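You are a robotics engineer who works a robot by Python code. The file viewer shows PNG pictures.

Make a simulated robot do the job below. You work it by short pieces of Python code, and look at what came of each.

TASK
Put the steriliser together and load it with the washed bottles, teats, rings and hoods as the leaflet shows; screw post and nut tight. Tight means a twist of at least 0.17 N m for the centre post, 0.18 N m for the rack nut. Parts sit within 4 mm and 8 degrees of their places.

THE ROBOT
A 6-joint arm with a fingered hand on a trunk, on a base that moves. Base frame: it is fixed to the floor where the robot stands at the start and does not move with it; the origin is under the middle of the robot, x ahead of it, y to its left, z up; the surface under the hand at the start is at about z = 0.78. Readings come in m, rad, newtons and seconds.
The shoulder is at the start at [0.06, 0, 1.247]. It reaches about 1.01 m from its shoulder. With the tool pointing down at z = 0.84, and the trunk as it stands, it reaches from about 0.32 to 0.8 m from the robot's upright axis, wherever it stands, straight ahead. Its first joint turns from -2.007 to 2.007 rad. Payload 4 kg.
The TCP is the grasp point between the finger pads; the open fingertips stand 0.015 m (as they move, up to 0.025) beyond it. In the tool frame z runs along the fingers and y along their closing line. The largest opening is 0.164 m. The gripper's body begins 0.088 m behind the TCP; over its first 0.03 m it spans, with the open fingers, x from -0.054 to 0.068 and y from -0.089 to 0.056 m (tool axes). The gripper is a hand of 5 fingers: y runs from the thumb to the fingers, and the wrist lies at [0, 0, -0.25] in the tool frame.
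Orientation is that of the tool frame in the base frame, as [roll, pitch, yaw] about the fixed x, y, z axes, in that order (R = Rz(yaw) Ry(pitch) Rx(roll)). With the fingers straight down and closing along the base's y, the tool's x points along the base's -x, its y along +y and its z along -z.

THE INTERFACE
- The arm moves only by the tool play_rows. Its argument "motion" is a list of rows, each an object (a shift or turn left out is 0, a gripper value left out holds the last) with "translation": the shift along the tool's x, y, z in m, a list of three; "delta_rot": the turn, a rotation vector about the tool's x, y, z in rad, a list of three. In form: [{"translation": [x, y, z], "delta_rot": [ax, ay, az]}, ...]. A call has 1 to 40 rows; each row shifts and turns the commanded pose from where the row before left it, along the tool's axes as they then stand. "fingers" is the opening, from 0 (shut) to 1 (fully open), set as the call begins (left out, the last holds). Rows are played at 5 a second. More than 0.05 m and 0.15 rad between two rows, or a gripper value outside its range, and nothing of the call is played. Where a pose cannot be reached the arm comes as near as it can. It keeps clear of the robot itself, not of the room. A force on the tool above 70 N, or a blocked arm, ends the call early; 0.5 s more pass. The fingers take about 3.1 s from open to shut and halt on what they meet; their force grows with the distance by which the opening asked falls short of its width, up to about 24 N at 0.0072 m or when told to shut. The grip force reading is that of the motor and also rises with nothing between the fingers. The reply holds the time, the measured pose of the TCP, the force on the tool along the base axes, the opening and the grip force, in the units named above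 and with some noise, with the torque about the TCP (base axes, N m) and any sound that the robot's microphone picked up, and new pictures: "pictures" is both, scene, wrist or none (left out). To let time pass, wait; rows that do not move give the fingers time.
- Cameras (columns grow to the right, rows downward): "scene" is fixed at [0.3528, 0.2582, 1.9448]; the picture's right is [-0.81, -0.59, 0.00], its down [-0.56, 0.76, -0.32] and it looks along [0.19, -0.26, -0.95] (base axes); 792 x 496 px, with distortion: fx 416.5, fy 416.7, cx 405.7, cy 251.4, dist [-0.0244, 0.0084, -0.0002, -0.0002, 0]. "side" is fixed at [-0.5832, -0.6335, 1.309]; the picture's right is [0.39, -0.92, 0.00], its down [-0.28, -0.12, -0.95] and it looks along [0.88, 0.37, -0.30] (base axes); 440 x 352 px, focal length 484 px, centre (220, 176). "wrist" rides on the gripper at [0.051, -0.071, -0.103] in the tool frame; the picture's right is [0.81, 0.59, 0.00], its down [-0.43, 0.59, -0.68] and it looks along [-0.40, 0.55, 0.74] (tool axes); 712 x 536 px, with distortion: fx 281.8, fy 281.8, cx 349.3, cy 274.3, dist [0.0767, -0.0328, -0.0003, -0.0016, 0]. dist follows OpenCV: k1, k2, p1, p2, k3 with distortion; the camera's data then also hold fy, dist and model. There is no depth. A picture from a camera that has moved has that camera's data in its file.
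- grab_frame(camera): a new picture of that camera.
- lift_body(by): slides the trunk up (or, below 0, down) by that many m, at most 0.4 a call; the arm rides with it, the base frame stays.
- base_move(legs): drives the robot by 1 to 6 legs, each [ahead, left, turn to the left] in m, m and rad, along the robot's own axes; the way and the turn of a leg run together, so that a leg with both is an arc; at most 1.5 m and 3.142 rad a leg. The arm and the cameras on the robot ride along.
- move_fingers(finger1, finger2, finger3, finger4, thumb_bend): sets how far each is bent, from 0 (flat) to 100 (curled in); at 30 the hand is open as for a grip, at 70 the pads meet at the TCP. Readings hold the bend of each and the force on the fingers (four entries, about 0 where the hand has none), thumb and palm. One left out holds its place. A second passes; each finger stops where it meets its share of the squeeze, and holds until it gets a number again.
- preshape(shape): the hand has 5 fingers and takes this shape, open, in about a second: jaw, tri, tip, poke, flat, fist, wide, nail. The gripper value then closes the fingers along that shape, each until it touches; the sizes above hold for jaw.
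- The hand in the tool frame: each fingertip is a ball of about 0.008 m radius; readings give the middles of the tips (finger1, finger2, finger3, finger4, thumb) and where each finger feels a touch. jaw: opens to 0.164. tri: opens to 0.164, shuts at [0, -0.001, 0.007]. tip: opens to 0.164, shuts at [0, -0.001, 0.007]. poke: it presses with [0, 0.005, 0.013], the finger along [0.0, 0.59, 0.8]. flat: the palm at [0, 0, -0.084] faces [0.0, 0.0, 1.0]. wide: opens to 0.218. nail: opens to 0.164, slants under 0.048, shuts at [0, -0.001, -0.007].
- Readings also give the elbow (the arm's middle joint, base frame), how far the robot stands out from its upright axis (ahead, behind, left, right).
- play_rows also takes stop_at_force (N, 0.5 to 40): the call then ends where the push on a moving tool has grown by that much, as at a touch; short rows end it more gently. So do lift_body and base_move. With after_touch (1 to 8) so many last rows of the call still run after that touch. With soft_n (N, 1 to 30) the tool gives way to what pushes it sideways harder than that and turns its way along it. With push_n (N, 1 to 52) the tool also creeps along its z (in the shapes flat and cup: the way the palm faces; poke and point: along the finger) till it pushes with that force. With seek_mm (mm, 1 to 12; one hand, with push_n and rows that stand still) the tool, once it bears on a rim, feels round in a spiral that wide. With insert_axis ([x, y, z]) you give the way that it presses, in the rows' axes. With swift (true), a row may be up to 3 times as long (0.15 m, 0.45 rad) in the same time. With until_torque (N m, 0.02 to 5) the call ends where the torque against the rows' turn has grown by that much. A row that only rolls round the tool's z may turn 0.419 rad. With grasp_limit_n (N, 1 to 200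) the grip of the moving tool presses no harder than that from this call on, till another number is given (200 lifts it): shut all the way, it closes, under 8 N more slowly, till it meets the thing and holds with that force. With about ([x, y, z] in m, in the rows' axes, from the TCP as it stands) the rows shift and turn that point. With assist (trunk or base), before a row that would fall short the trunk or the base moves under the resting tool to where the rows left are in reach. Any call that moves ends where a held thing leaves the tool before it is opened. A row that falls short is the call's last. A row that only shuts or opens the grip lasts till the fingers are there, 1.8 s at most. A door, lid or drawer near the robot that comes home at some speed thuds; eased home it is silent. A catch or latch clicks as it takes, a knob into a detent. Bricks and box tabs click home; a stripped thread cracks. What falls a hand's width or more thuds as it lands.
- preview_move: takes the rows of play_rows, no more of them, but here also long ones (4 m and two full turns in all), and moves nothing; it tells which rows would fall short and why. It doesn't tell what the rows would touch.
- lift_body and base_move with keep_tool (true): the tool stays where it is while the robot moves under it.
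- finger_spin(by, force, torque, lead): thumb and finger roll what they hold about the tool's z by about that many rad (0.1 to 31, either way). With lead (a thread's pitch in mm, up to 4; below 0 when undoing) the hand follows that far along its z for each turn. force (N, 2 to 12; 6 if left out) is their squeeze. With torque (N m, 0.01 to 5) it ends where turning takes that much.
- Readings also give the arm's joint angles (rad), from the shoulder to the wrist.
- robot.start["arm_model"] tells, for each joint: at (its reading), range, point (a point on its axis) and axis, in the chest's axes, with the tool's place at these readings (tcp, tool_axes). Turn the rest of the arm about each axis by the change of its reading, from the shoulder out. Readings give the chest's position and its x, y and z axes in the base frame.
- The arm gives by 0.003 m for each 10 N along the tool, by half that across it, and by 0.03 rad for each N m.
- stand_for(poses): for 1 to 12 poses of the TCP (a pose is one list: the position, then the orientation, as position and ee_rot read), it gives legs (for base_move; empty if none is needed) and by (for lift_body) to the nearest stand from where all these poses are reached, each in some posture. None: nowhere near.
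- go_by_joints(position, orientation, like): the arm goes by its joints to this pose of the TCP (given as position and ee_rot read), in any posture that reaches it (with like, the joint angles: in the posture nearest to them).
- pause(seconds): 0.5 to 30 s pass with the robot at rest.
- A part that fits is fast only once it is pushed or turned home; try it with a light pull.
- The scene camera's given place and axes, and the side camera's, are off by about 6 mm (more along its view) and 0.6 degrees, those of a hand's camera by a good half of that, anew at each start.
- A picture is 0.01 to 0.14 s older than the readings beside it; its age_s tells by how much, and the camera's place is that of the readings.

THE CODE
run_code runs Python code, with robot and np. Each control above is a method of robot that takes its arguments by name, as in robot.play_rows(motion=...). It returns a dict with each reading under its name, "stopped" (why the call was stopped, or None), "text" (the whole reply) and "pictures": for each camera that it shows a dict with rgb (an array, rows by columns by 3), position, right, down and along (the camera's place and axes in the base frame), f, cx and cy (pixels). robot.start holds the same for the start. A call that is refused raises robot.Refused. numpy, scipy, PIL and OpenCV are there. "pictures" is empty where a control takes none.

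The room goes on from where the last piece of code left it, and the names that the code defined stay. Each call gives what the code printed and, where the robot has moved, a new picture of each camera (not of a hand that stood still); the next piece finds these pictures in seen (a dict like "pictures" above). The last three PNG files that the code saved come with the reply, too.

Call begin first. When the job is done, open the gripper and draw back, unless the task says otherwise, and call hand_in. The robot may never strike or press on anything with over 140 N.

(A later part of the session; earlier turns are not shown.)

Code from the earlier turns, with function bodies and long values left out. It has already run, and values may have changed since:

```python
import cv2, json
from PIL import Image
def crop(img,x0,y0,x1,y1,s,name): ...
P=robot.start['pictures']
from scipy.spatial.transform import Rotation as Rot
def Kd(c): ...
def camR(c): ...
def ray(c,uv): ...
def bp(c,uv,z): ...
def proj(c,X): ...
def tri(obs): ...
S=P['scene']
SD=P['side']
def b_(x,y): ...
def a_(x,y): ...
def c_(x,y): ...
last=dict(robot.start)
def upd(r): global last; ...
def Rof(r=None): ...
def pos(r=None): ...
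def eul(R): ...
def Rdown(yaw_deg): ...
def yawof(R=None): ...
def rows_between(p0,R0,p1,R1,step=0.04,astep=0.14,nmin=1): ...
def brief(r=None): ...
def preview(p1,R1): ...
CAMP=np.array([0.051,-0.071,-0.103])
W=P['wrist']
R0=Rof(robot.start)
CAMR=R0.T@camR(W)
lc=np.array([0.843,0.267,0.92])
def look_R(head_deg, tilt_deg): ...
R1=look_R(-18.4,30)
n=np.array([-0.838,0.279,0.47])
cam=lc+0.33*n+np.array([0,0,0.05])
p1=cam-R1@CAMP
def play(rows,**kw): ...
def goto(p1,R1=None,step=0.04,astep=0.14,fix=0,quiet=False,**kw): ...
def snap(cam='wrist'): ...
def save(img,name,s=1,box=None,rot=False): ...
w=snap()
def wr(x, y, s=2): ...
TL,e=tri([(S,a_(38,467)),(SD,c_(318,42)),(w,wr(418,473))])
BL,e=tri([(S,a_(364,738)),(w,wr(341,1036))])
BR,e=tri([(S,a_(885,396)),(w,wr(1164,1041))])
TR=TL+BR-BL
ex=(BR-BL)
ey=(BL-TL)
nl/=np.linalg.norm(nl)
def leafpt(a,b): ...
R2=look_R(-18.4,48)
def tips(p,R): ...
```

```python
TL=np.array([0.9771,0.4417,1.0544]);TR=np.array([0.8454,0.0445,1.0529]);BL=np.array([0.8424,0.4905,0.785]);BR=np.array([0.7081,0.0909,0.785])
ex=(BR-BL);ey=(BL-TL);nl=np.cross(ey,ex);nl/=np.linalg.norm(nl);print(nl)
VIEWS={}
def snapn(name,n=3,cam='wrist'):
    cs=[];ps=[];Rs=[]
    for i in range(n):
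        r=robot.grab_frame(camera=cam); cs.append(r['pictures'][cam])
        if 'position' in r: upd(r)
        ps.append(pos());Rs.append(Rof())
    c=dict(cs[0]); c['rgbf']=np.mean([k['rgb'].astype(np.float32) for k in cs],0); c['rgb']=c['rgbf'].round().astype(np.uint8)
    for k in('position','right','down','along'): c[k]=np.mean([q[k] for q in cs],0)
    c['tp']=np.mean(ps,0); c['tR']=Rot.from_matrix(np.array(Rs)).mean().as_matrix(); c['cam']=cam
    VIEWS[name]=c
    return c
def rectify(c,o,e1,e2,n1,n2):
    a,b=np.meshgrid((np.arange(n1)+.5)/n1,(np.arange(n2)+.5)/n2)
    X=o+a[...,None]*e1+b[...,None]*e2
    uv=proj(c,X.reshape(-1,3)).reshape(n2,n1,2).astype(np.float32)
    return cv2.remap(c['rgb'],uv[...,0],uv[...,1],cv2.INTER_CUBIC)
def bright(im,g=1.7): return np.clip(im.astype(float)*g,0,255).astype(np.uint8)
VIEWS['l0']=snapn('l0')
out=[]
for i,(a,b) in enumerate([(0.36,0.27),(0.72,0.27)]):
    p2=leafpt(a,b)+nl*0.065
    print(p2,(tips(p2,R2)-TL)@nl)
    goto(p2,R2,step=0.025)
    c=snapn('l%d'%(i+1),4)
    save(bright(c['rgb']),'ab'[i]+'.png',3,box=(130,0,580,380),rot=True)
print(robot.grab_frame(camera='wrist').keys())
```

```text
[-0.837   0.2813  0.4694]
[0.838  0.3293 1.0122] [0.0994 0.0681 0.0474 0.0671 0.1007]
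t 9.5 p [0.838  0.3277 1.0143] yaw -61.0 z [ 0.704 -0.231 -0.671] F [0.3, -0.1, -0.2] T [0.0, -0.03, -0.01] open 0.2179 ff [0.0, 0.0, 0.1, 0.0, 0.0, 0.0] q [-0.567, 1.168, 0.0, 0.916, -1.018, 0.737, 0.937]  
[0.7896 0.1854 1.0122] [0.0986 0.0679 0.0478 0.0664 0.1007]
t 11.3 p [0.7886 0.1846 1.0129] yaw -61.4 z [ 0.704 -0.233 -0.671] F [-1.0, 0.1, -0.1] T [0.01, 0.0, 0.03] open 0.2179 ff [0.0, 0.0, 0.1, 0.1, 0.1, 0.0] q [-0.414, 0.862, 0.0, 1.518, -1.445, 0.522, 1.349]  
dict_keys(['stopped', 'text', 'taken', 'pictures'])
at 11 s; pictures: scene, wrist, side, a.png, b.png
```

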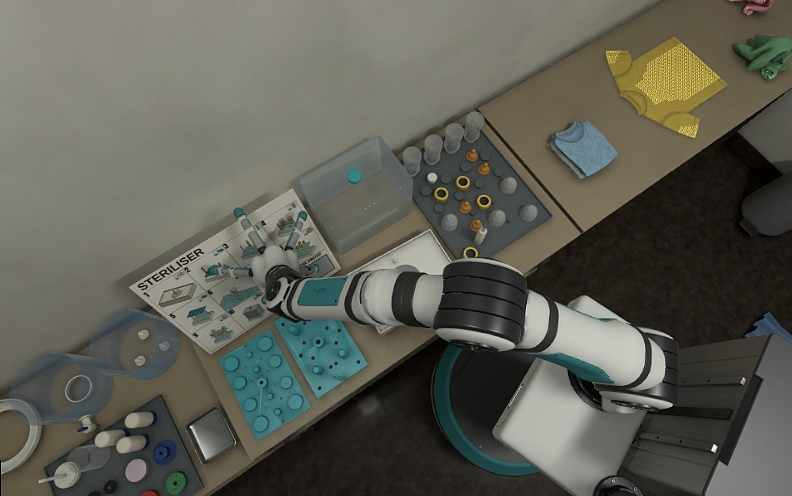

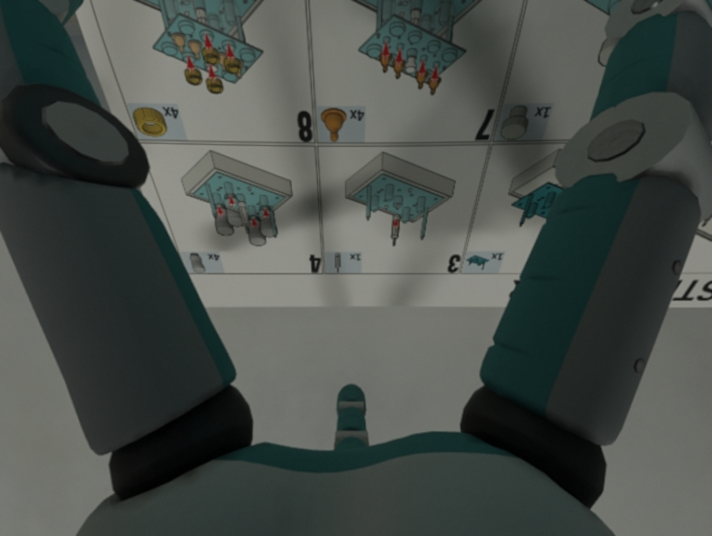

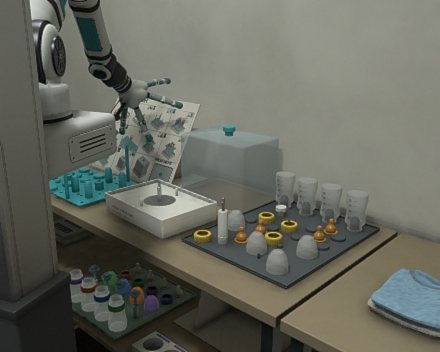

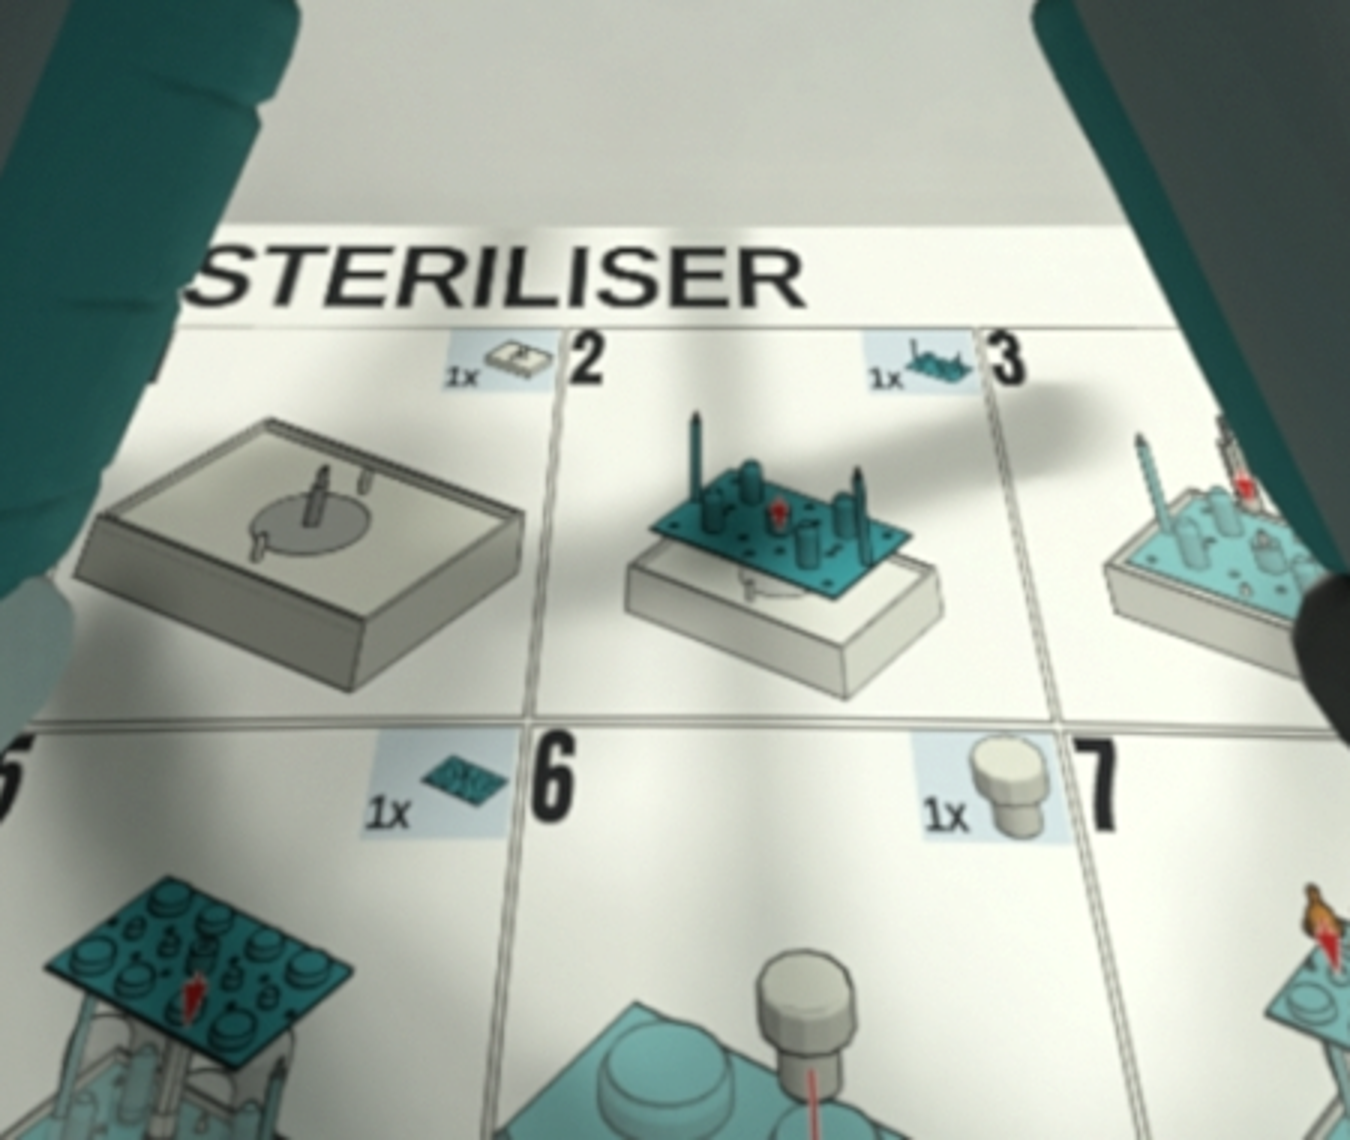

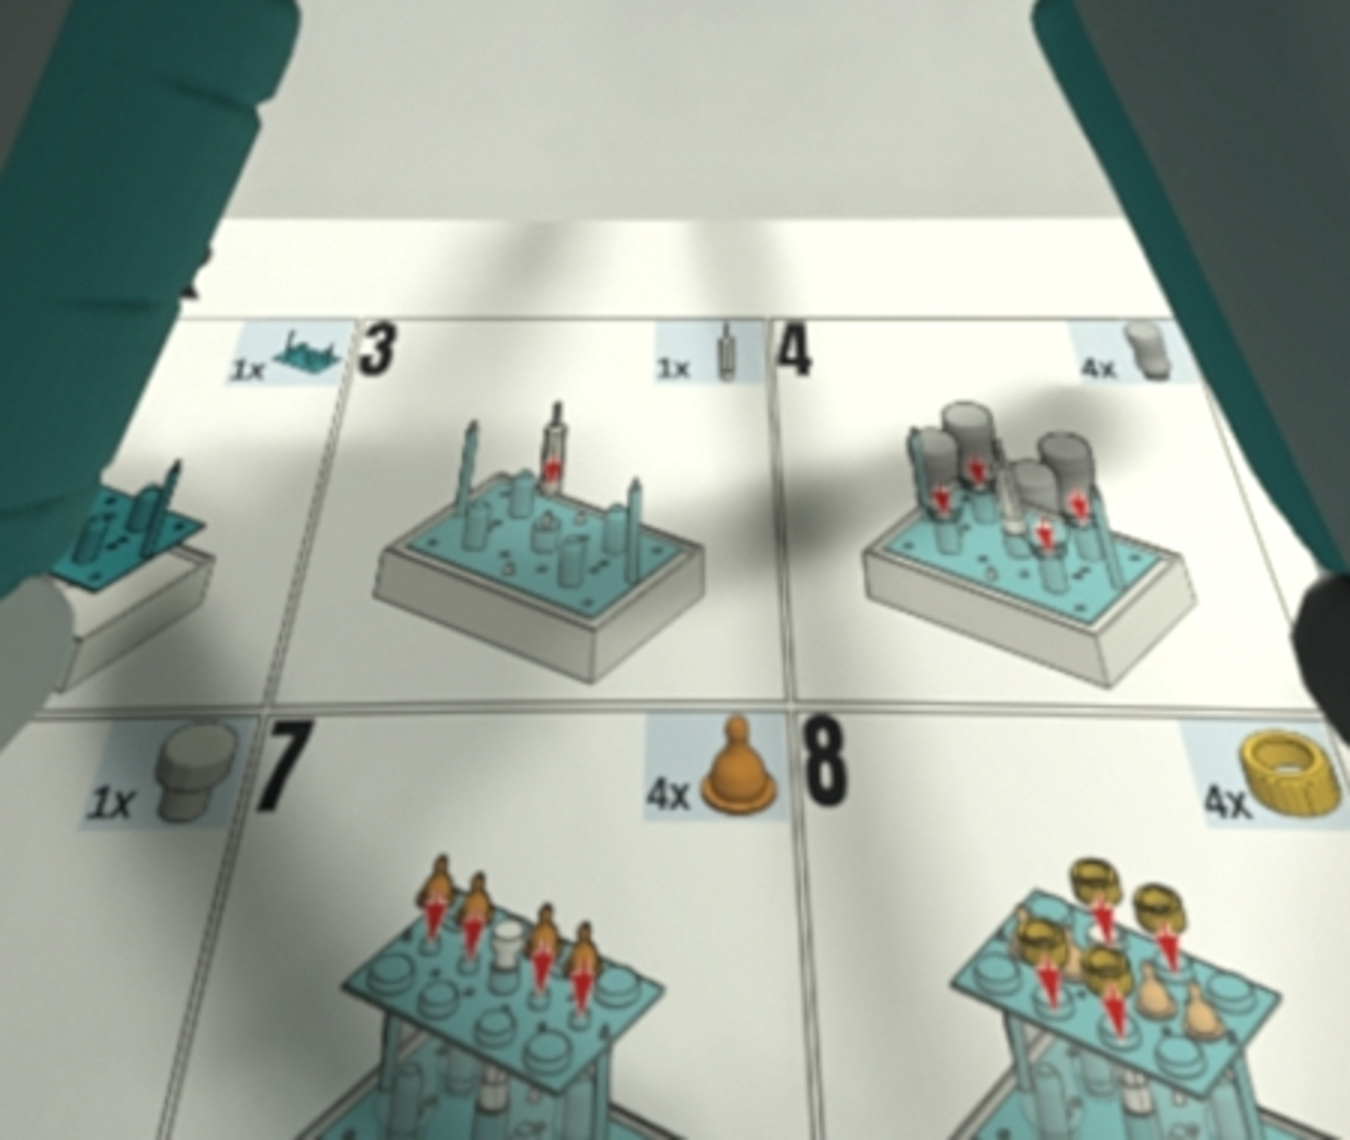

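```python
TH=np.radians(-19.6); EU=np.array([np.cos(TH),np.sin(TH),0]);EV=np.array([-np.sin(TH),np.cos(TH),0]);EZ=np.array([0,0,1.])
def view_pose(X,head,tilt,d,py=150,px=349):
    R=look_R(head,tilt)
    v=np.array([(px-349.3)/281.8,(py-274.3)/281.8,1]);v/=np.linalg.norm(v)
    cam=np.array(X)-R@CAMR@v*d
    return cam-R@CAMP,R
goto(pos()+nl*0.08+np.array([0,0,0.04]))
r1c=np.array([0.622,0.289,0.785])
for i,(h,t,d) in enumerate([(-20,0,0.32),(-20,-18,0.33),(60,0,0.32),(-100,0,0.32)]):
    p,R=view_pose(r1c,h,t,d); print(p, tips(p,R)[:,2].min(), ((tips(p,R)-TL)@nl).min())
    preview(p,R)
p,R=view_pose(r1c,-20,0,0.32); goto(p,R); c=snapn('r0',3); save(bright(c['rgb'],1.4),'a.png',3,box=(130,0,580,380),rot=True)
```

```text
t 12.4 p [0.721  0.2069 1.0896] yaw -61.3 z [ 0.705 -0.232 -0.67 ] F [-0.4, 0.2, -0.1] T [0.0, 0.01, -0.02] open 0.2179 ff [0.0, 0.0, 0.1, 0.0, 0.0, 0.0] q [-0.499, 0.614, 0.0, 1.73, -1.344, 0.588, 1.3]  
[0.6076 0.2945 0.985 ] 0.9956241522979435 0.1361350111442928
every row is in reach
fingertips at the last pose, as now bent (base frame): [[0.543, 0.394, 0.995], [0.682, 0.389, 0.996], [0.72, 0.254, 0.997], [0.604, 0.176, 0.995], [0.496, 0.263, 0.997]]
[0.6662 0.2731 0.99  ] 0.9646416275272219 0.0677505638628054
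every row is in reach
fingertips at the last pose, as now bent (base frame): [[0.609, 0.37, 1.029], [0.743, 0.367, 0.99], [0.777, 0.233, 0.965], [0.664, 0.154, 0.989], [0.563, 0.239, 1.031]]
[0.6141 0.2757 0.985 ] 0.9956241522979435 0.12516445352885036
every row is in reach
fingertips at the last pose, as now bent (base frame): [[0.507, 0.228, 0.995], [0.536, 0.365, 0.996], [0.675, 0.379, 0.996], [0.732, 0.251, 0.996], [0.627, 0.16, 0.998]]
[0.6249 0.3042 0.985 ] 0.9956241522979435 0.12570926639167543
every row is in reach
fingertips at the last pose, as now bent (base frame): [[0.712, 0.387, 0.995], [0.731, 0.249, 0.997], [0.605, 0.188, 0.996], [0.508, 0.289, 0.995], [0.575, 0.41, 0.997]]
t 14.0 p [0.6107 0.2953 0.9842] yaw -74.1 z [ 0.002 -0.006 -1.   ] F [0.2, -0.6, 0.0] T [-0.02, -0.03, 0.0] open 0.2179 ff [0.1, 0.0, 0.0, 0.0, 0.1, 0.0] q [-0.494, 0.812, 0.0, 1.442, -0.003, 0.888, 0.218]
at 14 s; pictures: scene, wrist, side, a.png
```

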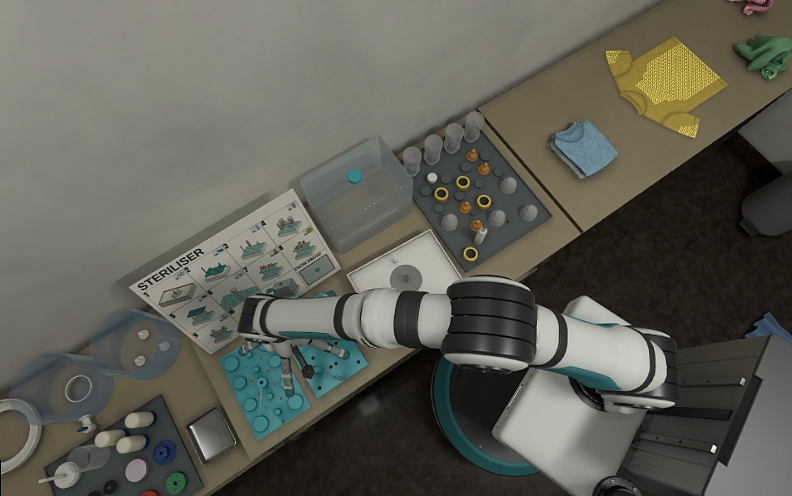

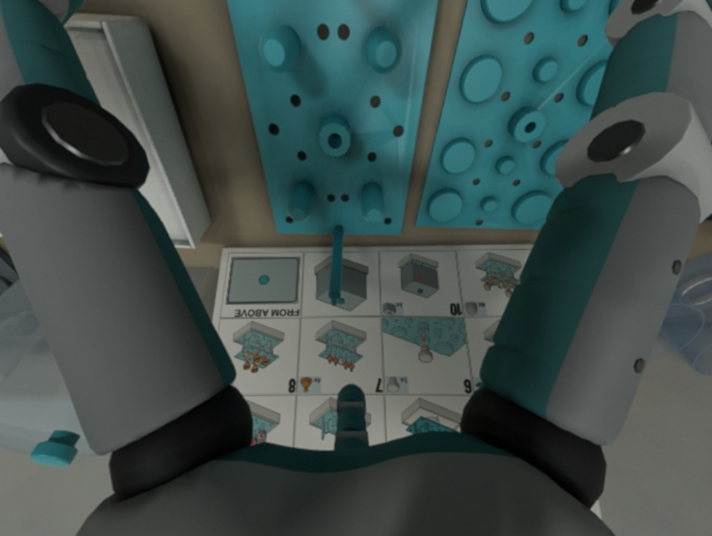

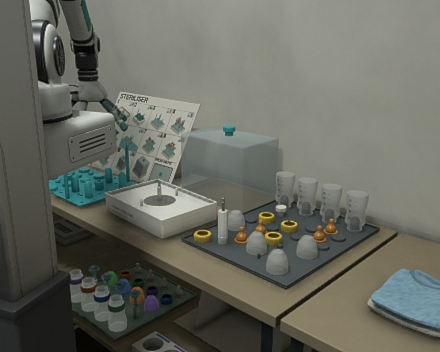

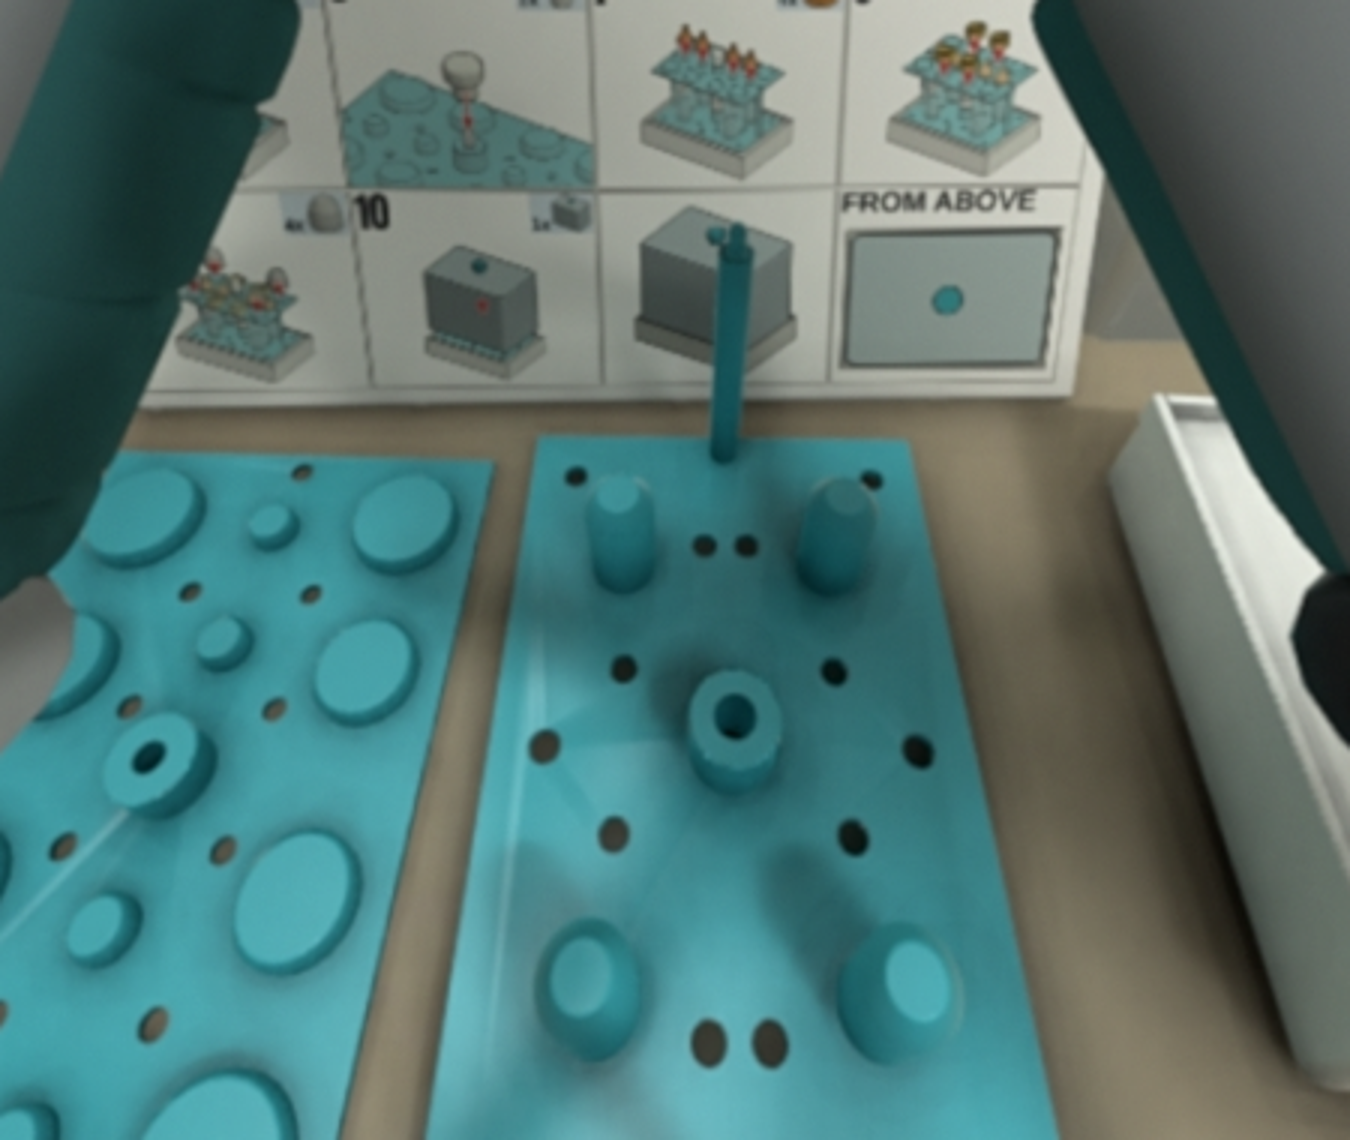

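```python
for i in range(3):
    r=robot.grab_frame(camera='wrist'); c=r['pictures']['wrist']; print(c['position'],c['along'],c['right'])
print(r['text'])
for i in range(3):
    upd(robot.pause(seconds=0.5)); print(last['position'],last['ee_rot'],last['wrist_force'],last['wrist_torque'])
names=[]
for i,(h,t,d,py) in enumerate([(-20,-18,0.33,150),(-20,12,0.36,130),(60,0,0.32,150),(110,-10,0.33,180),(20,0,0.38,220),(-100,0,0.32,150),(-150,-8,0.33,170)]):
    p,R=view_pose(r1c,h,t,d,py)
    print(p,tips(p,R)[:,2].min(), ((tips(p,R)-TL)@nl).min())
    assert p[2]>0.97
    goto(p,R); upd(robot.pause(seconds=0.5)); c=snapn('r%d'%(i+1),3)
ims=[VIEWS['r%d'%i]['rgb'][0:380,130:580] for i in range(8)]
save(np.vstack([np.hstack(ims[:4]),np.hstack(ims[4:])]),'a.png',1)
```

```text
[0.5281 0.3265 1.0892] [ 0.6353 -0.2356 -0.7355] [ 0.3444  0.9388 -0.0033]
[0.5281 0.3265 1.0892] [ 0.6353 -0.2356 -0.7355] [ 0.3444  0.9388 -0.0033]
[0.5281 0.3265 1.0892] [ 0.6353 -0.2356 -0.7355] [ 0.3444  0.9388 -0.0033]
taken
[0.6104, 0.2949, 0.9843] [3.14, 0.004, 1.848] [-0.4, -0.3, -0.1] [0.03, -0.01, 0.01]
[0.6104, 0.2948, 0.9844] [3.14, 0.004, 1.848] [0.5, -0.9, -0.6] [-0.02, 0.01, 0.01]
[0.6104, 0.2948, 0.9844] [3.14, 0.004, 1.848] [0.1, 0.3, -0.3] [0.02, 0.03, -0.02]
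[0.6662 0.2731 0.99  ] 0.9646416275272219 0.0677505638628054
t 16.5 p [0.664  0.2747 0.9896] yaw -72.7 z [-0.292  0.104 -0.951] F [-0.2, 0.6, -0.3] T [0.01, -0.03, 0.01] open 0.2179 ff [0.1, 0.0, 0.0, 0.1, 0.0, 0.0] q [-0.349, 1.122, 0.0, 0.883, 0.202, 1.384, 0.009]  
[0.5667 0.3093 1.0219] 1.0124211460281536 0.2078083635485621
t 18.8 p [0.567  0.308  1.0227] yaw -73.7 z [ 0.191 -0.068 -0.979] F [0.2, -0.7, 0.7] T [-0.01, 0.0, -0.05] open 0.2179 ff [0.1, 0.0, 0.0, 0.0, 0.0, 0.0] q [-0.614, 0.614, 0.0, 1.696, -0.25, 0.726, 0.518]  
[0.6141 0.2757 0.985 ] 0.9956241522979435 0.12516445352885036
t 21.9 p [0.6149 0.2754 0.9849] yaw 6.1 z [-0.005 -0.002 -1.   ] F [0.2, 0.0, 0.2] T [0.0, 0.03, -0.01] open 0.2179 ff [0.1, 0.0, 0.0, 0.0, 0.0, 0.0] q [-0.459, 0.801, 0.0, 1.461, 0.003, 0.88, -1.22]  
[0.6258 0.2777 0.9885] 0.9796277452544702 0.13347132655507873
t 24.3 p [0.6243 0.2776 0.9878] yaw 56.4 z [ 0.066 -0.169 -0.983] F [0.3, -0.7, 0.0] T [0.02, -0.01, 0.0] open 0.2179 ff [0.1, 0.0, 0.0, 0.1, 0.0, 0.1] q [-0.527, 0.84, 0.0, 1.391, -0.222, 0.948, -1.888]  
[0.5167 0.2511 1.0055] 1.0161115057178725 0.2261978394615236
t 27.6 p [0.519  0.2492 1.0056] yaw -34.2 z [ 0.003  0.004 -1.   ] F [-0.6, 0.2, -0.9] T [-0.02, 0.0, -0.02] open 0.2179 ff [0.1, 0.0, 0.1, 0.0, 0.0, 0.1] q [-0.497, 0.546, 0.0, 1.852, 0.003, 0.738, -0.478]  
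[0.6249 0.3042 0.985 ] 0.9956241522979435 0.12570926639167543
t 31.5 p [0.6238 0.3064 0.9842] yaw -154.0 z [ 0.004 -0.001 -1.   ] F [-0.3, 0.4, 0.4] T [0.01, 0.03, 0.01] open 0.2179 ff [0.0, 0.0, 0.0, 0.1, 0.1, 0.0] q [-0.496, 0.855, 0.0, 1.363, -0.002, 0.918, 1.616]  
[0.6299 0.2933 0.9907] 0.9859662582518209 0.12948112984324892
t 33.8 p [0.6311 0.2937 0.9911] yaw 156.1 z [ 0.117  0.071 -0.991] F [-0.6, -0.2, 0.1] T [0.0, -0.01, -0.02] open 0.2179 ff [0.0, 0.0, 0.1, 0.0, 0.0, 0.0] q [-0.471, 0.763, 0.0, 1.52, 0.016, 0.719, 2.454]
at 34 s; pictures: scene, wrist, side, a.png
```

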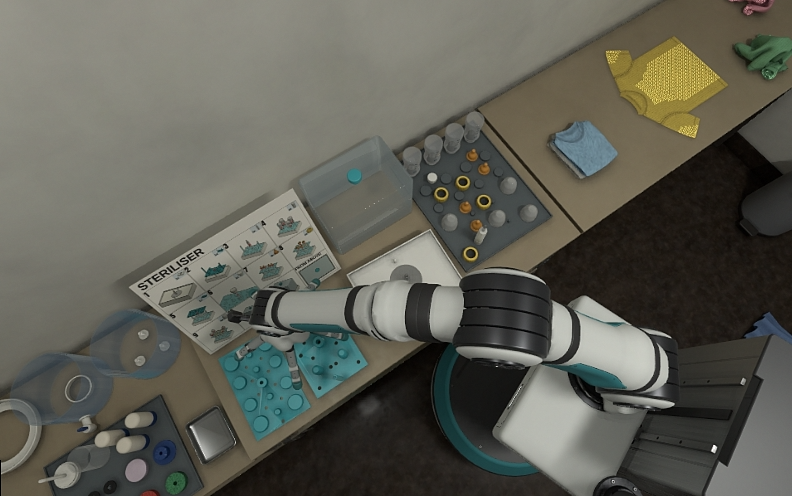

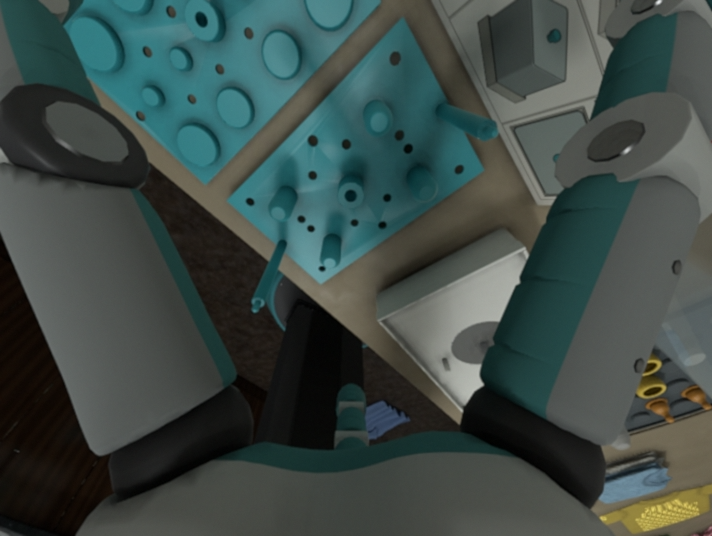

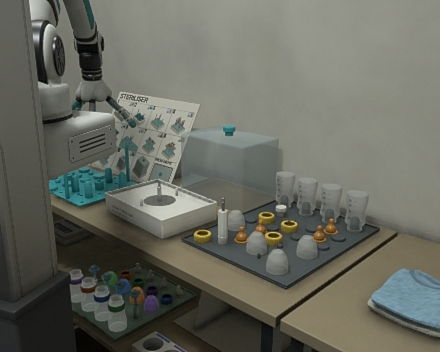

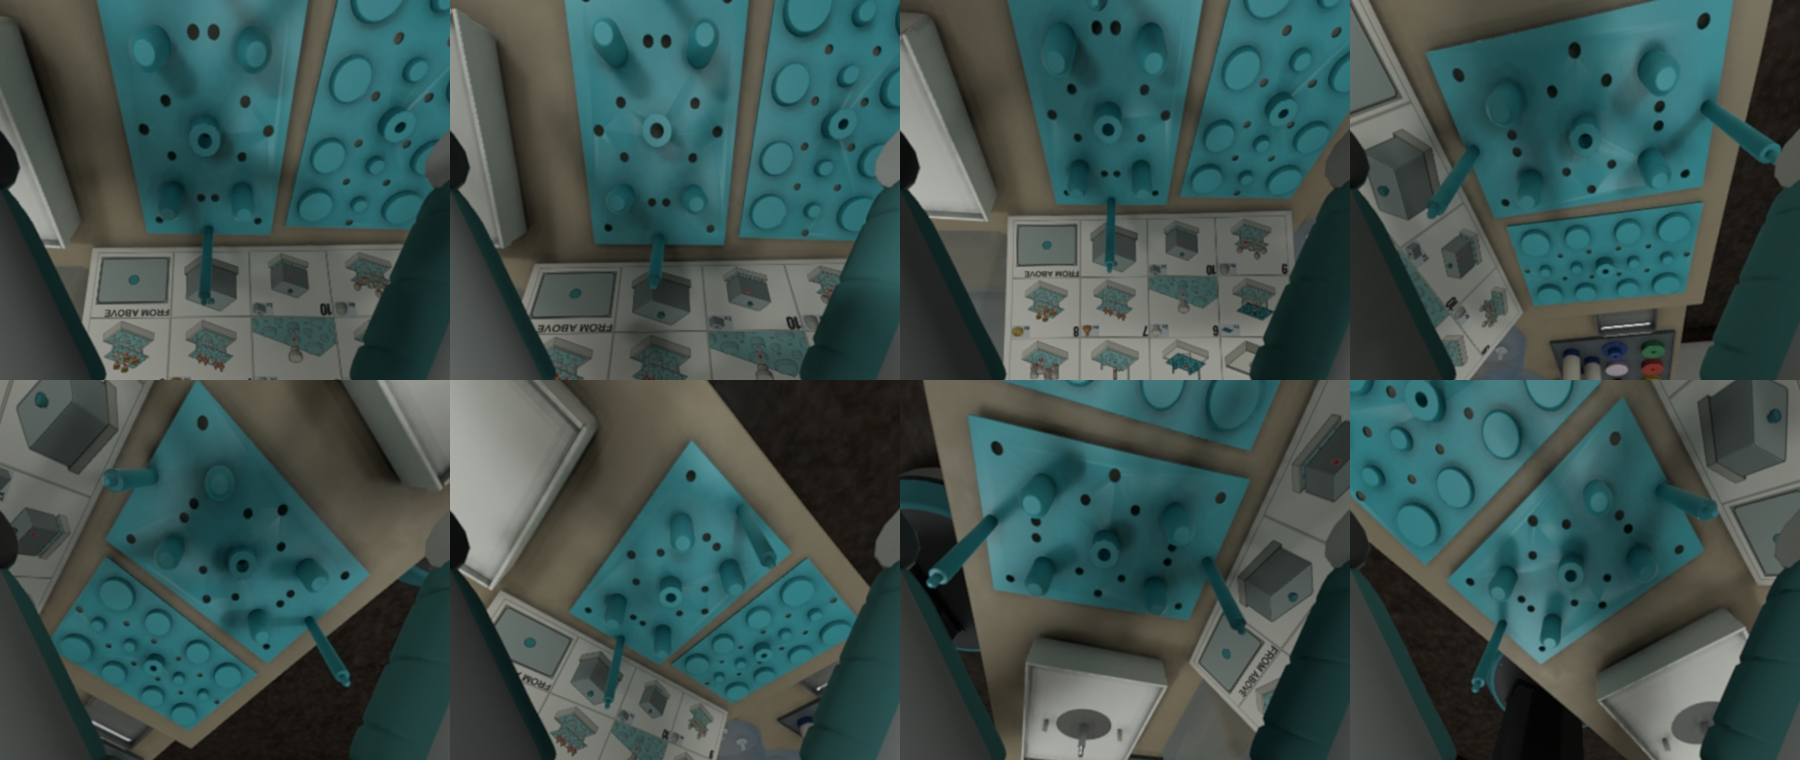

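```python
from scipy.optimize import least_squares
from scipy import ndimage as ndi
def holes(c):
    im=c['rgbf'] if 'rgbf' in c else c['rgb'].astype(np.float32)
    t=(im[...,1]+im[...,2])/2-im[...,0]
    bg=cv2.morphologyEx(t,cv2.MORPH_CLOSE,cv2.getStructuringElement(cv2.MORPH_ELLIPSE,(21,21)))
    a=np.clip(1-t/np.maximum(bg,1),0,1.0)*(bg>20)
    lab,n=ndi.label(a>0.6); out=[]
    for i in range(1,n+1):
        m=lab==i
        if not 6<=m.sum()<=300: continue
        m2=ndi.binary_dilation(m,iterations=2); wgt=np.clip((a-0.2)/0.6,0,1)*m2
        yy,xx=np.nonzero(m2); ww=wgt[yy,xx]
        out.append((np.sum(xx*ww)/ww.sum(),np.sum(yy*ww)/ww.sum(),ww.sum()))
    return np.array(out)
def totab(X): X=np.array(X); return np.stack([X@EU,X@EV,X[...,2]],-1)
H={k:holes(VIEWS[k]) for k in VIEWS if k[0]=='r'}
allp=[]
for k in H:
    X=bp(VIEWS[k],H[k][:,:2],0.785); T=totab(X-r1c)
    ok=(abs(T[:,0])<0.12)&(abs(T[:,1])<0.078)
    H[k]=H[k][ok]; print(k,len(H[k])); allp.append(T[ok,:2])
print(np.round(allp[6]*1000,1)); print(np.round(allp[0]*1000,1))
```

```text
r0 15
r1 16
r2 13
r3 15
r4 14
r5 14
r6 15
r7 14
[[-113.2   47.2]
 [ -11.7   45.9]
 [  90.1   44.4]
 [ -36.4   21.9]
 [  12.5   21. ]
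 [ -83.2   -6.6]
 [ -83.7  -21.9]
 [  58.3   -8.5]
 [  58.5  -24. ]
 [ -37.5  -50.9]
 [-114.5  -73.8]
 [  11.2  -51.6]
 [ 115.1  -48.2]
 [ -13.3  -75.5]
 [  88.   -76.9]]
[[-85.5 -18.4]
 [-85.3  -2. ]
 [-39.  -47.5]
 [-38.   25.8]
 [-15.3 -72.2]
 [-13.2  50. ]
 [ -9.4 -11.8]
 [  9.6 -48.2]
 [ 10.9  25.1]
 [ 56.5 -20.7]
 [ 56.5  -4.1]
 [ 85.3 -73.2]
 [ 88.   48.3]
 [110.6 -24.7]
 [110.8  -4.9]]
at 34 s; pictures: none, as the robot has not moved
```

```python
HM=np.array([(a*101,b*60.5) for a in(1,-1) for b in(1,-1)]+[(0,61),(0,-61)]+[(a*24.4,b*36.5) for a in(1,-1) for b in(1,-1)]+[(a*71,b*8) for a in(1,-1) for b in(1,-1)])/1000
from scipy.spatial import cKDTree
OBS=[]
for k in H:
    T=totab(bp(VIEWS[k],H[k][:,:2],0.785)-r1c)[:,:2]
    best=None
    for dx in np.arange(-.025,.0,.002):
        for dy in np.arange(-.025,0.0,.002):
            d,j=cKDTree(HM+[dx,dy]).query(T); s=np.minimum(d,0.005).sum()
            if best is None or s<best[0]: best=(s,d,j,dx,dy)
    s,d,j,dx,dy=best
    for i in range(len(T)):
        if d[i]<0.005: OBS.append((k,j[i],H[k][i,:2]))
    print(k,(d<0.005).sum(),round(dx,3),round(dy,3))
def corr(c,dl):
    R=camR(c); R2=R@Rot.from_rotvec(dl[:3]).as_matrix()
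    c2=dict(c); c2['position']=np.array(c['position'])+R@dl[3:6]; c2['right'],c2['down'],c2['along']=R2.T
    return c2
X0=r1c+(HM[:,:1]-0.013)*EU+(HM[:,1:]-0.013)*EV
def res(x):
    dl=x[:6]; X=np.c_[x[7:].reshape(-1,2),np.full(14,x[6])]
    cs={k:corr(VIEWS[k],dl) for k in H}
    return np.concatenate([proj(cs[k],X[j])-uv for k,j,uv in OBS])
x0=np.r_[np.zeros(6),0.785,X0[:,:2].ravel()]
print('before',np.sqrt(np.mean(res(x0)**2)))
sol=least_squares(res,x0,loss='soft_l1',f_scale=0.3,x_scale=0.001)
r=res(sol.x).reshape(-1,2);print('after',np.sqrt(np.mean(r**2)),np.median(abs(r)))
print(np.degrees(sol.x[:3]),sol.x[3:6]*1000,sol.x[6])
for k in H: 
    rr=np.array([r[i] for i,o in enumerate(OBS) if o[0]==k]);print(k,rr.mean(0),rr.std(0))
J=sol.jac;print(np.sqrt(np.diag(np.linalg.inv(J.T@J)))[:7]*0.3*1000)
XY=sol.x[7:].reshape(-1,2);cen=XY.mean(0);print(cen)
A=XY-cen; ang=np.arctan2((HM[:,0]*A[:,1]-HM[:,1]*A[:,0]).sum(),(HM*A).sum());print(np.degrees(ang))
print(np.round(A@np.array([[np.cos(ang),-np.sin(ang)],[np.sin(ang),np.cos(ang)]])*1000,1))
DL=sol.x[:6].copy()
```

```text
r0 12 -0.015 -0.011
r1 13 -0.017 -0.013
r2 11 -0.013 -0.011
r3 13 -0.017 -0.013
r4 12 -0.017 -0.017
r5 12 -0.013 -0.011
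r6 14 -0.013 -0.015
r7 13 -0.013 -0.015
before 2.427121051467941
after 0.6094331799000823 0.3198353705922585
[ 0.0407 -0.3796 -0.7419] [1.1077 1.2739 2.4131] 0.7929073026872149
r0 [-0.6994  0.0644] [0.2939 0.2011]
r1 [ 0.2402 -0.359 ] [0.1816 1.2411]
r2 [-0.7065 -0.1096] [0.3404 0.0993]
r3 [0.6381 0.3037] [0.3197 0.1761]
r4 [-1.0062 -0.5301] [0.2799 0.0915]
r5 [0.0976 0.0265] [0.0881 0.1228]
r6 [ 0.4339 -0.269 ] [0.2343 0.4323]
r7 [-0.0135  0.5141] [0.2637 0.1742]
[2.0411 2.6903 2.4591 1.0307 0.698  0.4969 0.2478]
[0.6038 0.2805]
-19.99687568973917
[[ 98.4  59.2]
 [ 98.6 -59.2]
 [-98.5  58.9]
 [-98.6 -58.9]
 [ -0.1  59.1]
 [  0.1 -59.2]
 [ 23.8  35.5]
 [ 23.8 -35.4]
 [-23.7  35.5]
 [-23.6 -35.4]
 [ 69.    7.9]
 [ 69.1  -7.9]
 [-69.1   7.9]
 [-69.1  -7.8]]
at 34 s; pictures: none, as the robot has not moved
```

```python
for k,c in VIEWS.items():
    print(k,c['tR'].T@(c['position']-c['tp'])*1000,np.degrees(Rot.from_matrix(CAMR.T@c['tR'].T@camR(c)).as_rotvec()))
ref=None
for i in range(10):
    upd(robot.pause(seconds=1.0)); c=snap()
    h=holes(c); 
    if ref is None: ref=H['r7'][:,:2]; Xr=bp(c,ref,0.79)
    d,j=cKDTree(h[:,:2]).query(ref)
    print(last['position'],last['ee_rot'],c['position'],np.median(h[j,:2]-ref,0),np.median(proj(c,Xr)-ref,0))
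```

```text
l0 [  50.9157  -71.5941 -104.2116] [-0.1371 -0.1205 -0.0848]
l1 [  50.5186  -70.304  -103.6461] [ 0.0432 -0.0535  0.0672]
l2 [  51.6138  -71.1492 -104.6548] [-0.1076 -0.0848 -0.0745]
r0 [  51.9829  -70.8654 -105.3427] [ 0.1165 -0.0572  0.0172]
r1 [  50.2077  -70.5955 -104.164 ] [-0.031  -0.1078 -0.1006]
r2 [  52.2179  -70.0203 -104.644 ] [-0.0791  0.0555 -0.018 ]
r3 [  50.5932  -71.2597 -104.6623] [ 0.0671 -0.0148 -0.1523]
r4 [  51.0219  -71.0187 -105.3702] [-0.0419 -0.1446 -0.048 ]
r5 [  51.7653  -69.4628 -103.4771] [-0.2083 -0.1129 -0.1253]
r6 [  51.9287  -70.0636 -103.7237] [-0.0572 -0.1918  0.0224]
r7 [  51.1026  -71.0703 -103.9886] [-0.0303 -0.1533  0.0447]
[0.6295, 0.2927, 0.9915] [-3.03, -0.078, -0.426] [0.6932 0.3291 1.1067] [-0.7673  0.5966] [ 0. -0.]
[0.6295, 0.2927, 0.9915] [-3.03, -0.078, -0.426] [0.6933 0.3291 1.1067] [-0.7773  0.6352] [-0.0313  0.0848]
[0.6295, 0.2927, 0.9915] [-3.03, -0.078, -0.426] [0.6933 0.3291 1.1068] [-0.7785  0.6206] [-0.0486  0.0474]
[0.6295, 0.2927, 0.9915] [-3.03, -0.078, -0.426] [0.6933 0.3291 1.1068] [-0.7677  0.5963] [-0.0448  0.0503]
[0.6295, 0.2927, 0.9915] [-3.03, -0.078, -0.426] [0.6932 0.3291 1.1067] [-0.7717  0.603 ] [-0.0041 -0.0046]
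[0.6295, 0.2927, 0.9915] [-3.03, -0.078, -0.426] [0.6933 0.3291 1.1067] [-0.7708  0.6197] [-0.0439  0.0786]
[0.6295, 0.2927, 0.9915] [-3.03, -0.078, -0.426] [0.6933 0.3291 1.1067] [-0.7764  0.5923] [-0.0439  0.0786]
[0.6295, 0.2927, 0.9915] [-3.03, -0.078, -0.426] [0.6933 0.3291 1.1067] [-0.7812  0.6174] [-0.044   0.0788]
[0.6295, 0.2927, 0.9915] [-3.03, -0.078, -0.426] [0.6933 0.3291 1.1067] [-0.7771  0.61  ] [-0.048   0.0763]
[0.6295, 0.2927, 0.9915] [-3.03, -0.078, -0.426] [0.6933 0.3291 1.1068] [-0.7698  0.5967] [-0.0447  0.05  ]
at 44 s; pictures: scene, wrist, side
```

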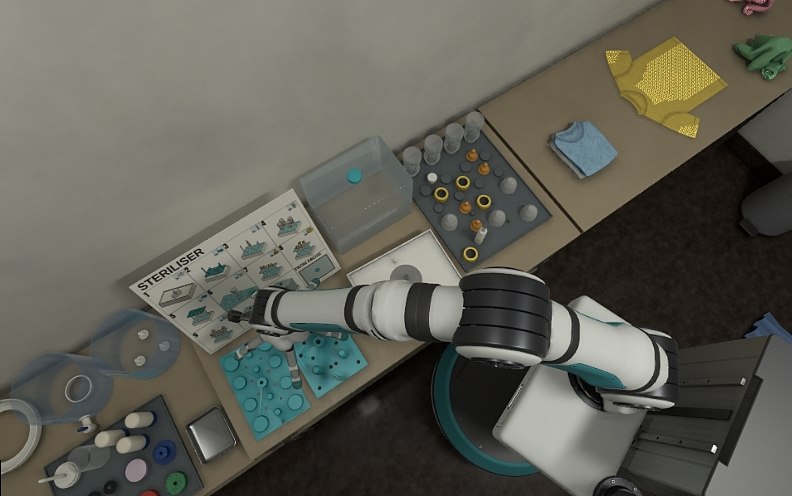

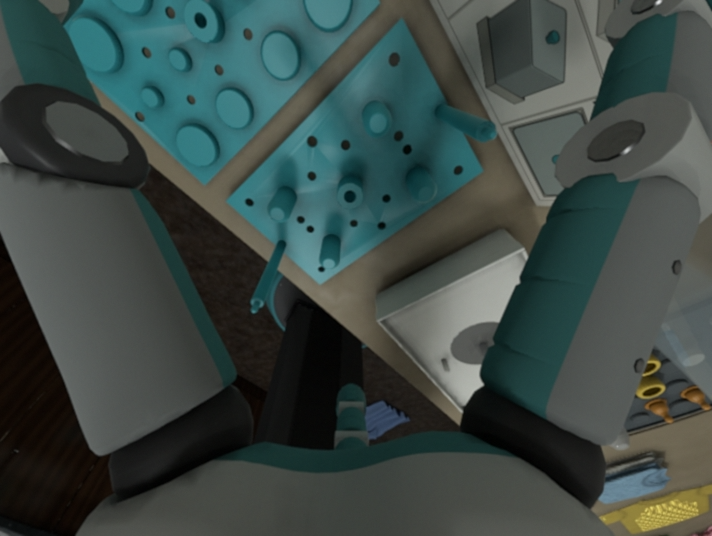

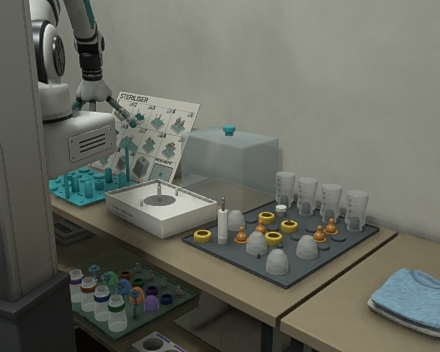

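```python
c=snapn('r7',2); print(c['tR'].T@(c['position']-c['tp'])*1000,np.degrees(Rot.from_matrix(CAMR.T@c['tR'].T@camR(c)).as_rotvec()))
p,R=view_pose(r1c,-100,0,0.32,150); goto(p,R)
for i in range(8):
    upd(robot.pause(seconds=0.5)); c=snap()
    print(last['time'],last['position'],last['ee_rot'],Rof().T@(c['position']-pos())*1000,np.degrees(Rot.from_matrix(CAMR.T@Rof().T@camR(c)).as_rotvec()),last['chest position'],last['joint angles'])
c=snapn('r6',2)
```

```text
[  51.9097  -71.5681 -104.2731] [-0.0673 -0.1452  0.0016]
t 46.1 p [0.6258 0.3034 0.9848] yaw -154.0 z [ 0.     0.002 -1.   ] F [0.3, -0.8, -0.8] T [0.0, 0.02, 0.0] open 0.2179 ff [0.1, 0.0, 0.0, 0.1, 0.0, 0.0] q [-0.49, 0.855, 0.0, 1.363, 0.003, 0.92, 1.606]  
46.6 [0.6255, 0.3043, 0.985] [-3.139, -0.005, 0.451] [  51.2573  -69.6992 -104.2647] [-0.1603 -0.0984 -0.0221] [0.0022, 0.0021, 1.247] [-0.492, 0.855, 0.0, 1.361, 0.003, 0.922, 1.609]
47.1 [0.6255, 0.3042, 0.985] [-3.139, -0.005, 0.451] [  51.3909  -69.7456 -104.2639] [-0.1519 -0.1133 -0.0005] [0.0022, 0.0021, 1.247] [-0.49, 0.855, 0.0, 1.361, 0.003, 0.92, 1.609]
47.6 [0.6255, 0.3042, 0.985] [-3.139, -0.005, 0.451] [  51.3909  -69.7456 -104.2639] [-0.1523 -0.1154 -0.0053] [0.0022, 0.0021, 1.247] [-0.49, 0.855, 0.0, 1.361, 0.003, 0.92, 1.609]
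48.1 [0.6255, 0.3042, 0.985] [-3.139, -0.005, 0.451] [  51.3909  -69.7456 -104.2639] [-0.1542 -0.1154 -0.0053] [0.0022, 0.0021, 1.247] [-0.49, 0.855, 0.0, 1.361, 0.003, 0.92, 1.609]
48.6 [0.6255, 0.3042, 0.985] [-3.139, -0.005, 0.451] [  51.3909  -69.7456 -104.2639] [-0.1523 -0.1173 -0.0032] [0.0022, 0.0021, 1.247] [-0.49, 0.855, 0.0, 1.361, 0.003, 0.92, 1.609]
49.1 [0.6255, 0.3042, 0.985] [-3.139, -0.005, 0.451] [  51.3909  -69.7456 -104.2639] [-0.1519 -0.1133 -0.0005] [0.0022, 0.0021, 1.247] [-0.49, 0.855, 0.0, 1.361, 0.003, 0.92, 1.609]
49.6 [0.6255, 0.3042, 0.985] [-3.139, -0.005, 0.451] [  51.3909  -69.7456 -104.2639] [-0.1523 -0.1133 -0.0033] [0.0022, 0.0021, 1.247] [-0.49, 0.855, 0.0, 1.361, 0.003, 0.92, 1.609]
50.1 [0.6255, 0.3042, 0.985] [-3.139, -0.005, 0.451] [  51.3909  -69.7456 -104.2639] [-0.1523 -0.1133 -0.0033] [0.0022, 0.0021, 1.247] [-0.49, 0.855, 0.0, 1.361, 0.003, 0.92, 1.609]
at 50 s; pictures: scene, wrist, side
```

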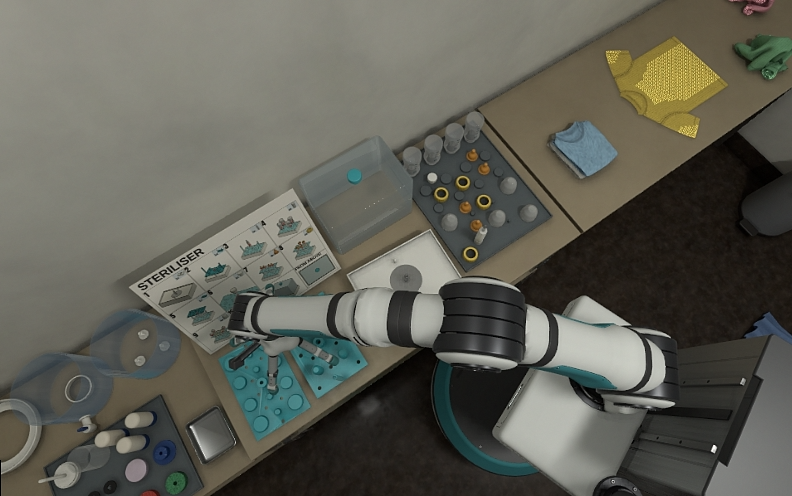

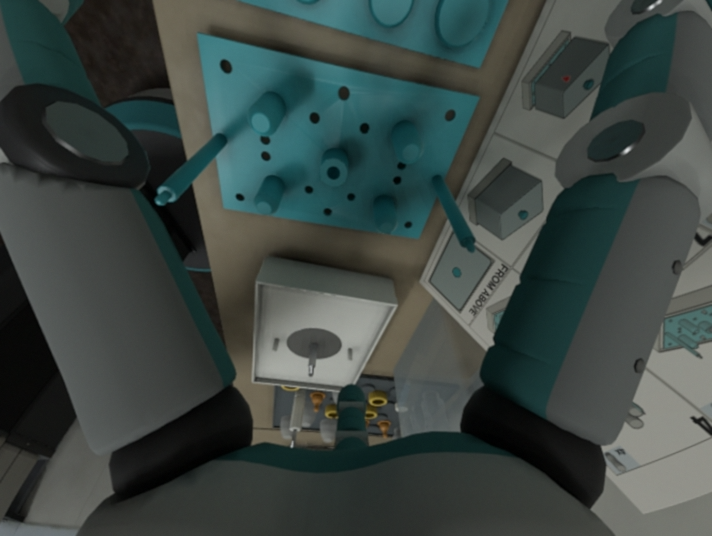

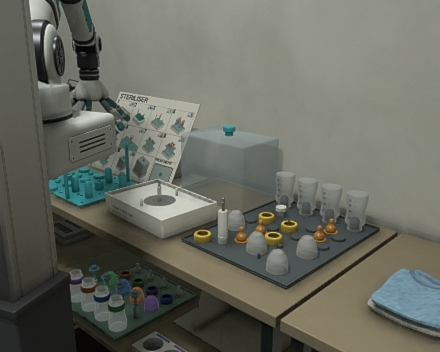

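```python
def settle(t=1.0): return upd(robot.pause(seconds=t))
specs=[(-60,-15,0.33,150),(-20,-22,0.33,160),(-20,20,0.38,110),(-20,0,0.32,150),(20,0,0.38,220),(60,0,0.32,150),(110,-15,0.33,180),(80,15,0.38,120),(-60,10,0.42,200),(-130,15,0.36,110)]
keys=['r6','r7']
for i,(h,t,d,py) in enumerate(specs):
    p,R=view_pose(np.array([0.604,0.28,0.79]),h,t,d,py)
    assert p[2]>0.97 and tips(p,R)[:,2].min()>0.955 and ((tips(p,R)-TL)@nl).min()>0.05,(i,p,tips(p,R)[:,2].min())
    goto(p,R,quiet=True); settle(); snapn('q%d'%i,2); keys.append('q%d'%i)
XH=np.c_[XY,np.full(14,sol.x[6])]
OBS=[]
for k in keys:
    h=holes(VIEWS[k]); uv=proj(corr(VIEWS[k],DL),XH); d,j=cKDTree(h[:,:2]).query(uv)
    for i in range(14):
        if d[i]<2.5: OBS.append((k,i,h[j[i],:2]))
def camfromtool(c):
    c2=dict(c); c2['position']=c['tp']+c['tR']@np.array([0.0513,-0.0706,-0.1043]); c2['right'],c2['down'],c2['along']=(c['tR']@CAMR).T; return c2
for mode in('cam','tool'):
    V={k:(VIEWS[k] if mode=='cam' else camfromtool(VIEWS[k])) for k in keys}
    def res(x):
        dl=x[:6]; X=np.c_[x[7:].reshape(-1,2),np.full(14,x[6])]
        return np.concatenate([(proj(corr(V[k],dl),X[[o[1] for o in OBS if o[0]==k]])-np.array([o[2] for o in OBS if o[0]==k])).ravel() for k in keys])
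    s2=least_squares(res,sol.x,loss='soft_l1',f_scale=0.3,x_scale=0.001)
    r=res(s2.x).reshape(-1,2);print(mode,'after',np.sqrt(np.mean(r**2)),np.median(abs(r)))
    print(np.degrees(s2.x[:3]),s2.x[3:6]*1000,s2.x[6],s2.x[7:].reshape(-1,2).mean(0))
    print(np.array([np.array([r[i] for i,o in enumerate(OBS) if o[0]==k]).mean(0) for k in keys]).T.round(2))
    if mode=='cam': solc=s2
```

```text
cam after 0.6914619472019926 0.4687654809522144
[ 0.3162 -0.1757 -0.2636] [-1.2605  5.3255 -3.92  ] 0.7924962236241855 [0.6029 0.2806]
[[-0.59  0.21 -0.17 -0.42 -0.91  1.48  0.21  0.65 -0.67  0.11  0.39  0.18]
 [-0.92 -0.01  1.   -0.29 -0.36  0.31  0.63  0.73 -0.44 -0.44 -0.19  1.1 ]]
tool after 0.38309597423265074 0.2263103373604043
[-0.5719 -0.187  -0.2065] [-2.0659 -2.4366  0.7075] 0.790851123702013 [0.6032 0.2808]
[[ 0.07  0.14 -0.07 -0.04 -0.26 -0.31  0.29 -0.   -0.13  0.73 -0.51  0.16]
 [ 0.29 -0.66 -0.44  0.25 -0.03 -0.25  0.68  0.44 -0.02 -0.14 -0.19  0.2 ]]
at 80 s; pictures: scene, wrist, side
```

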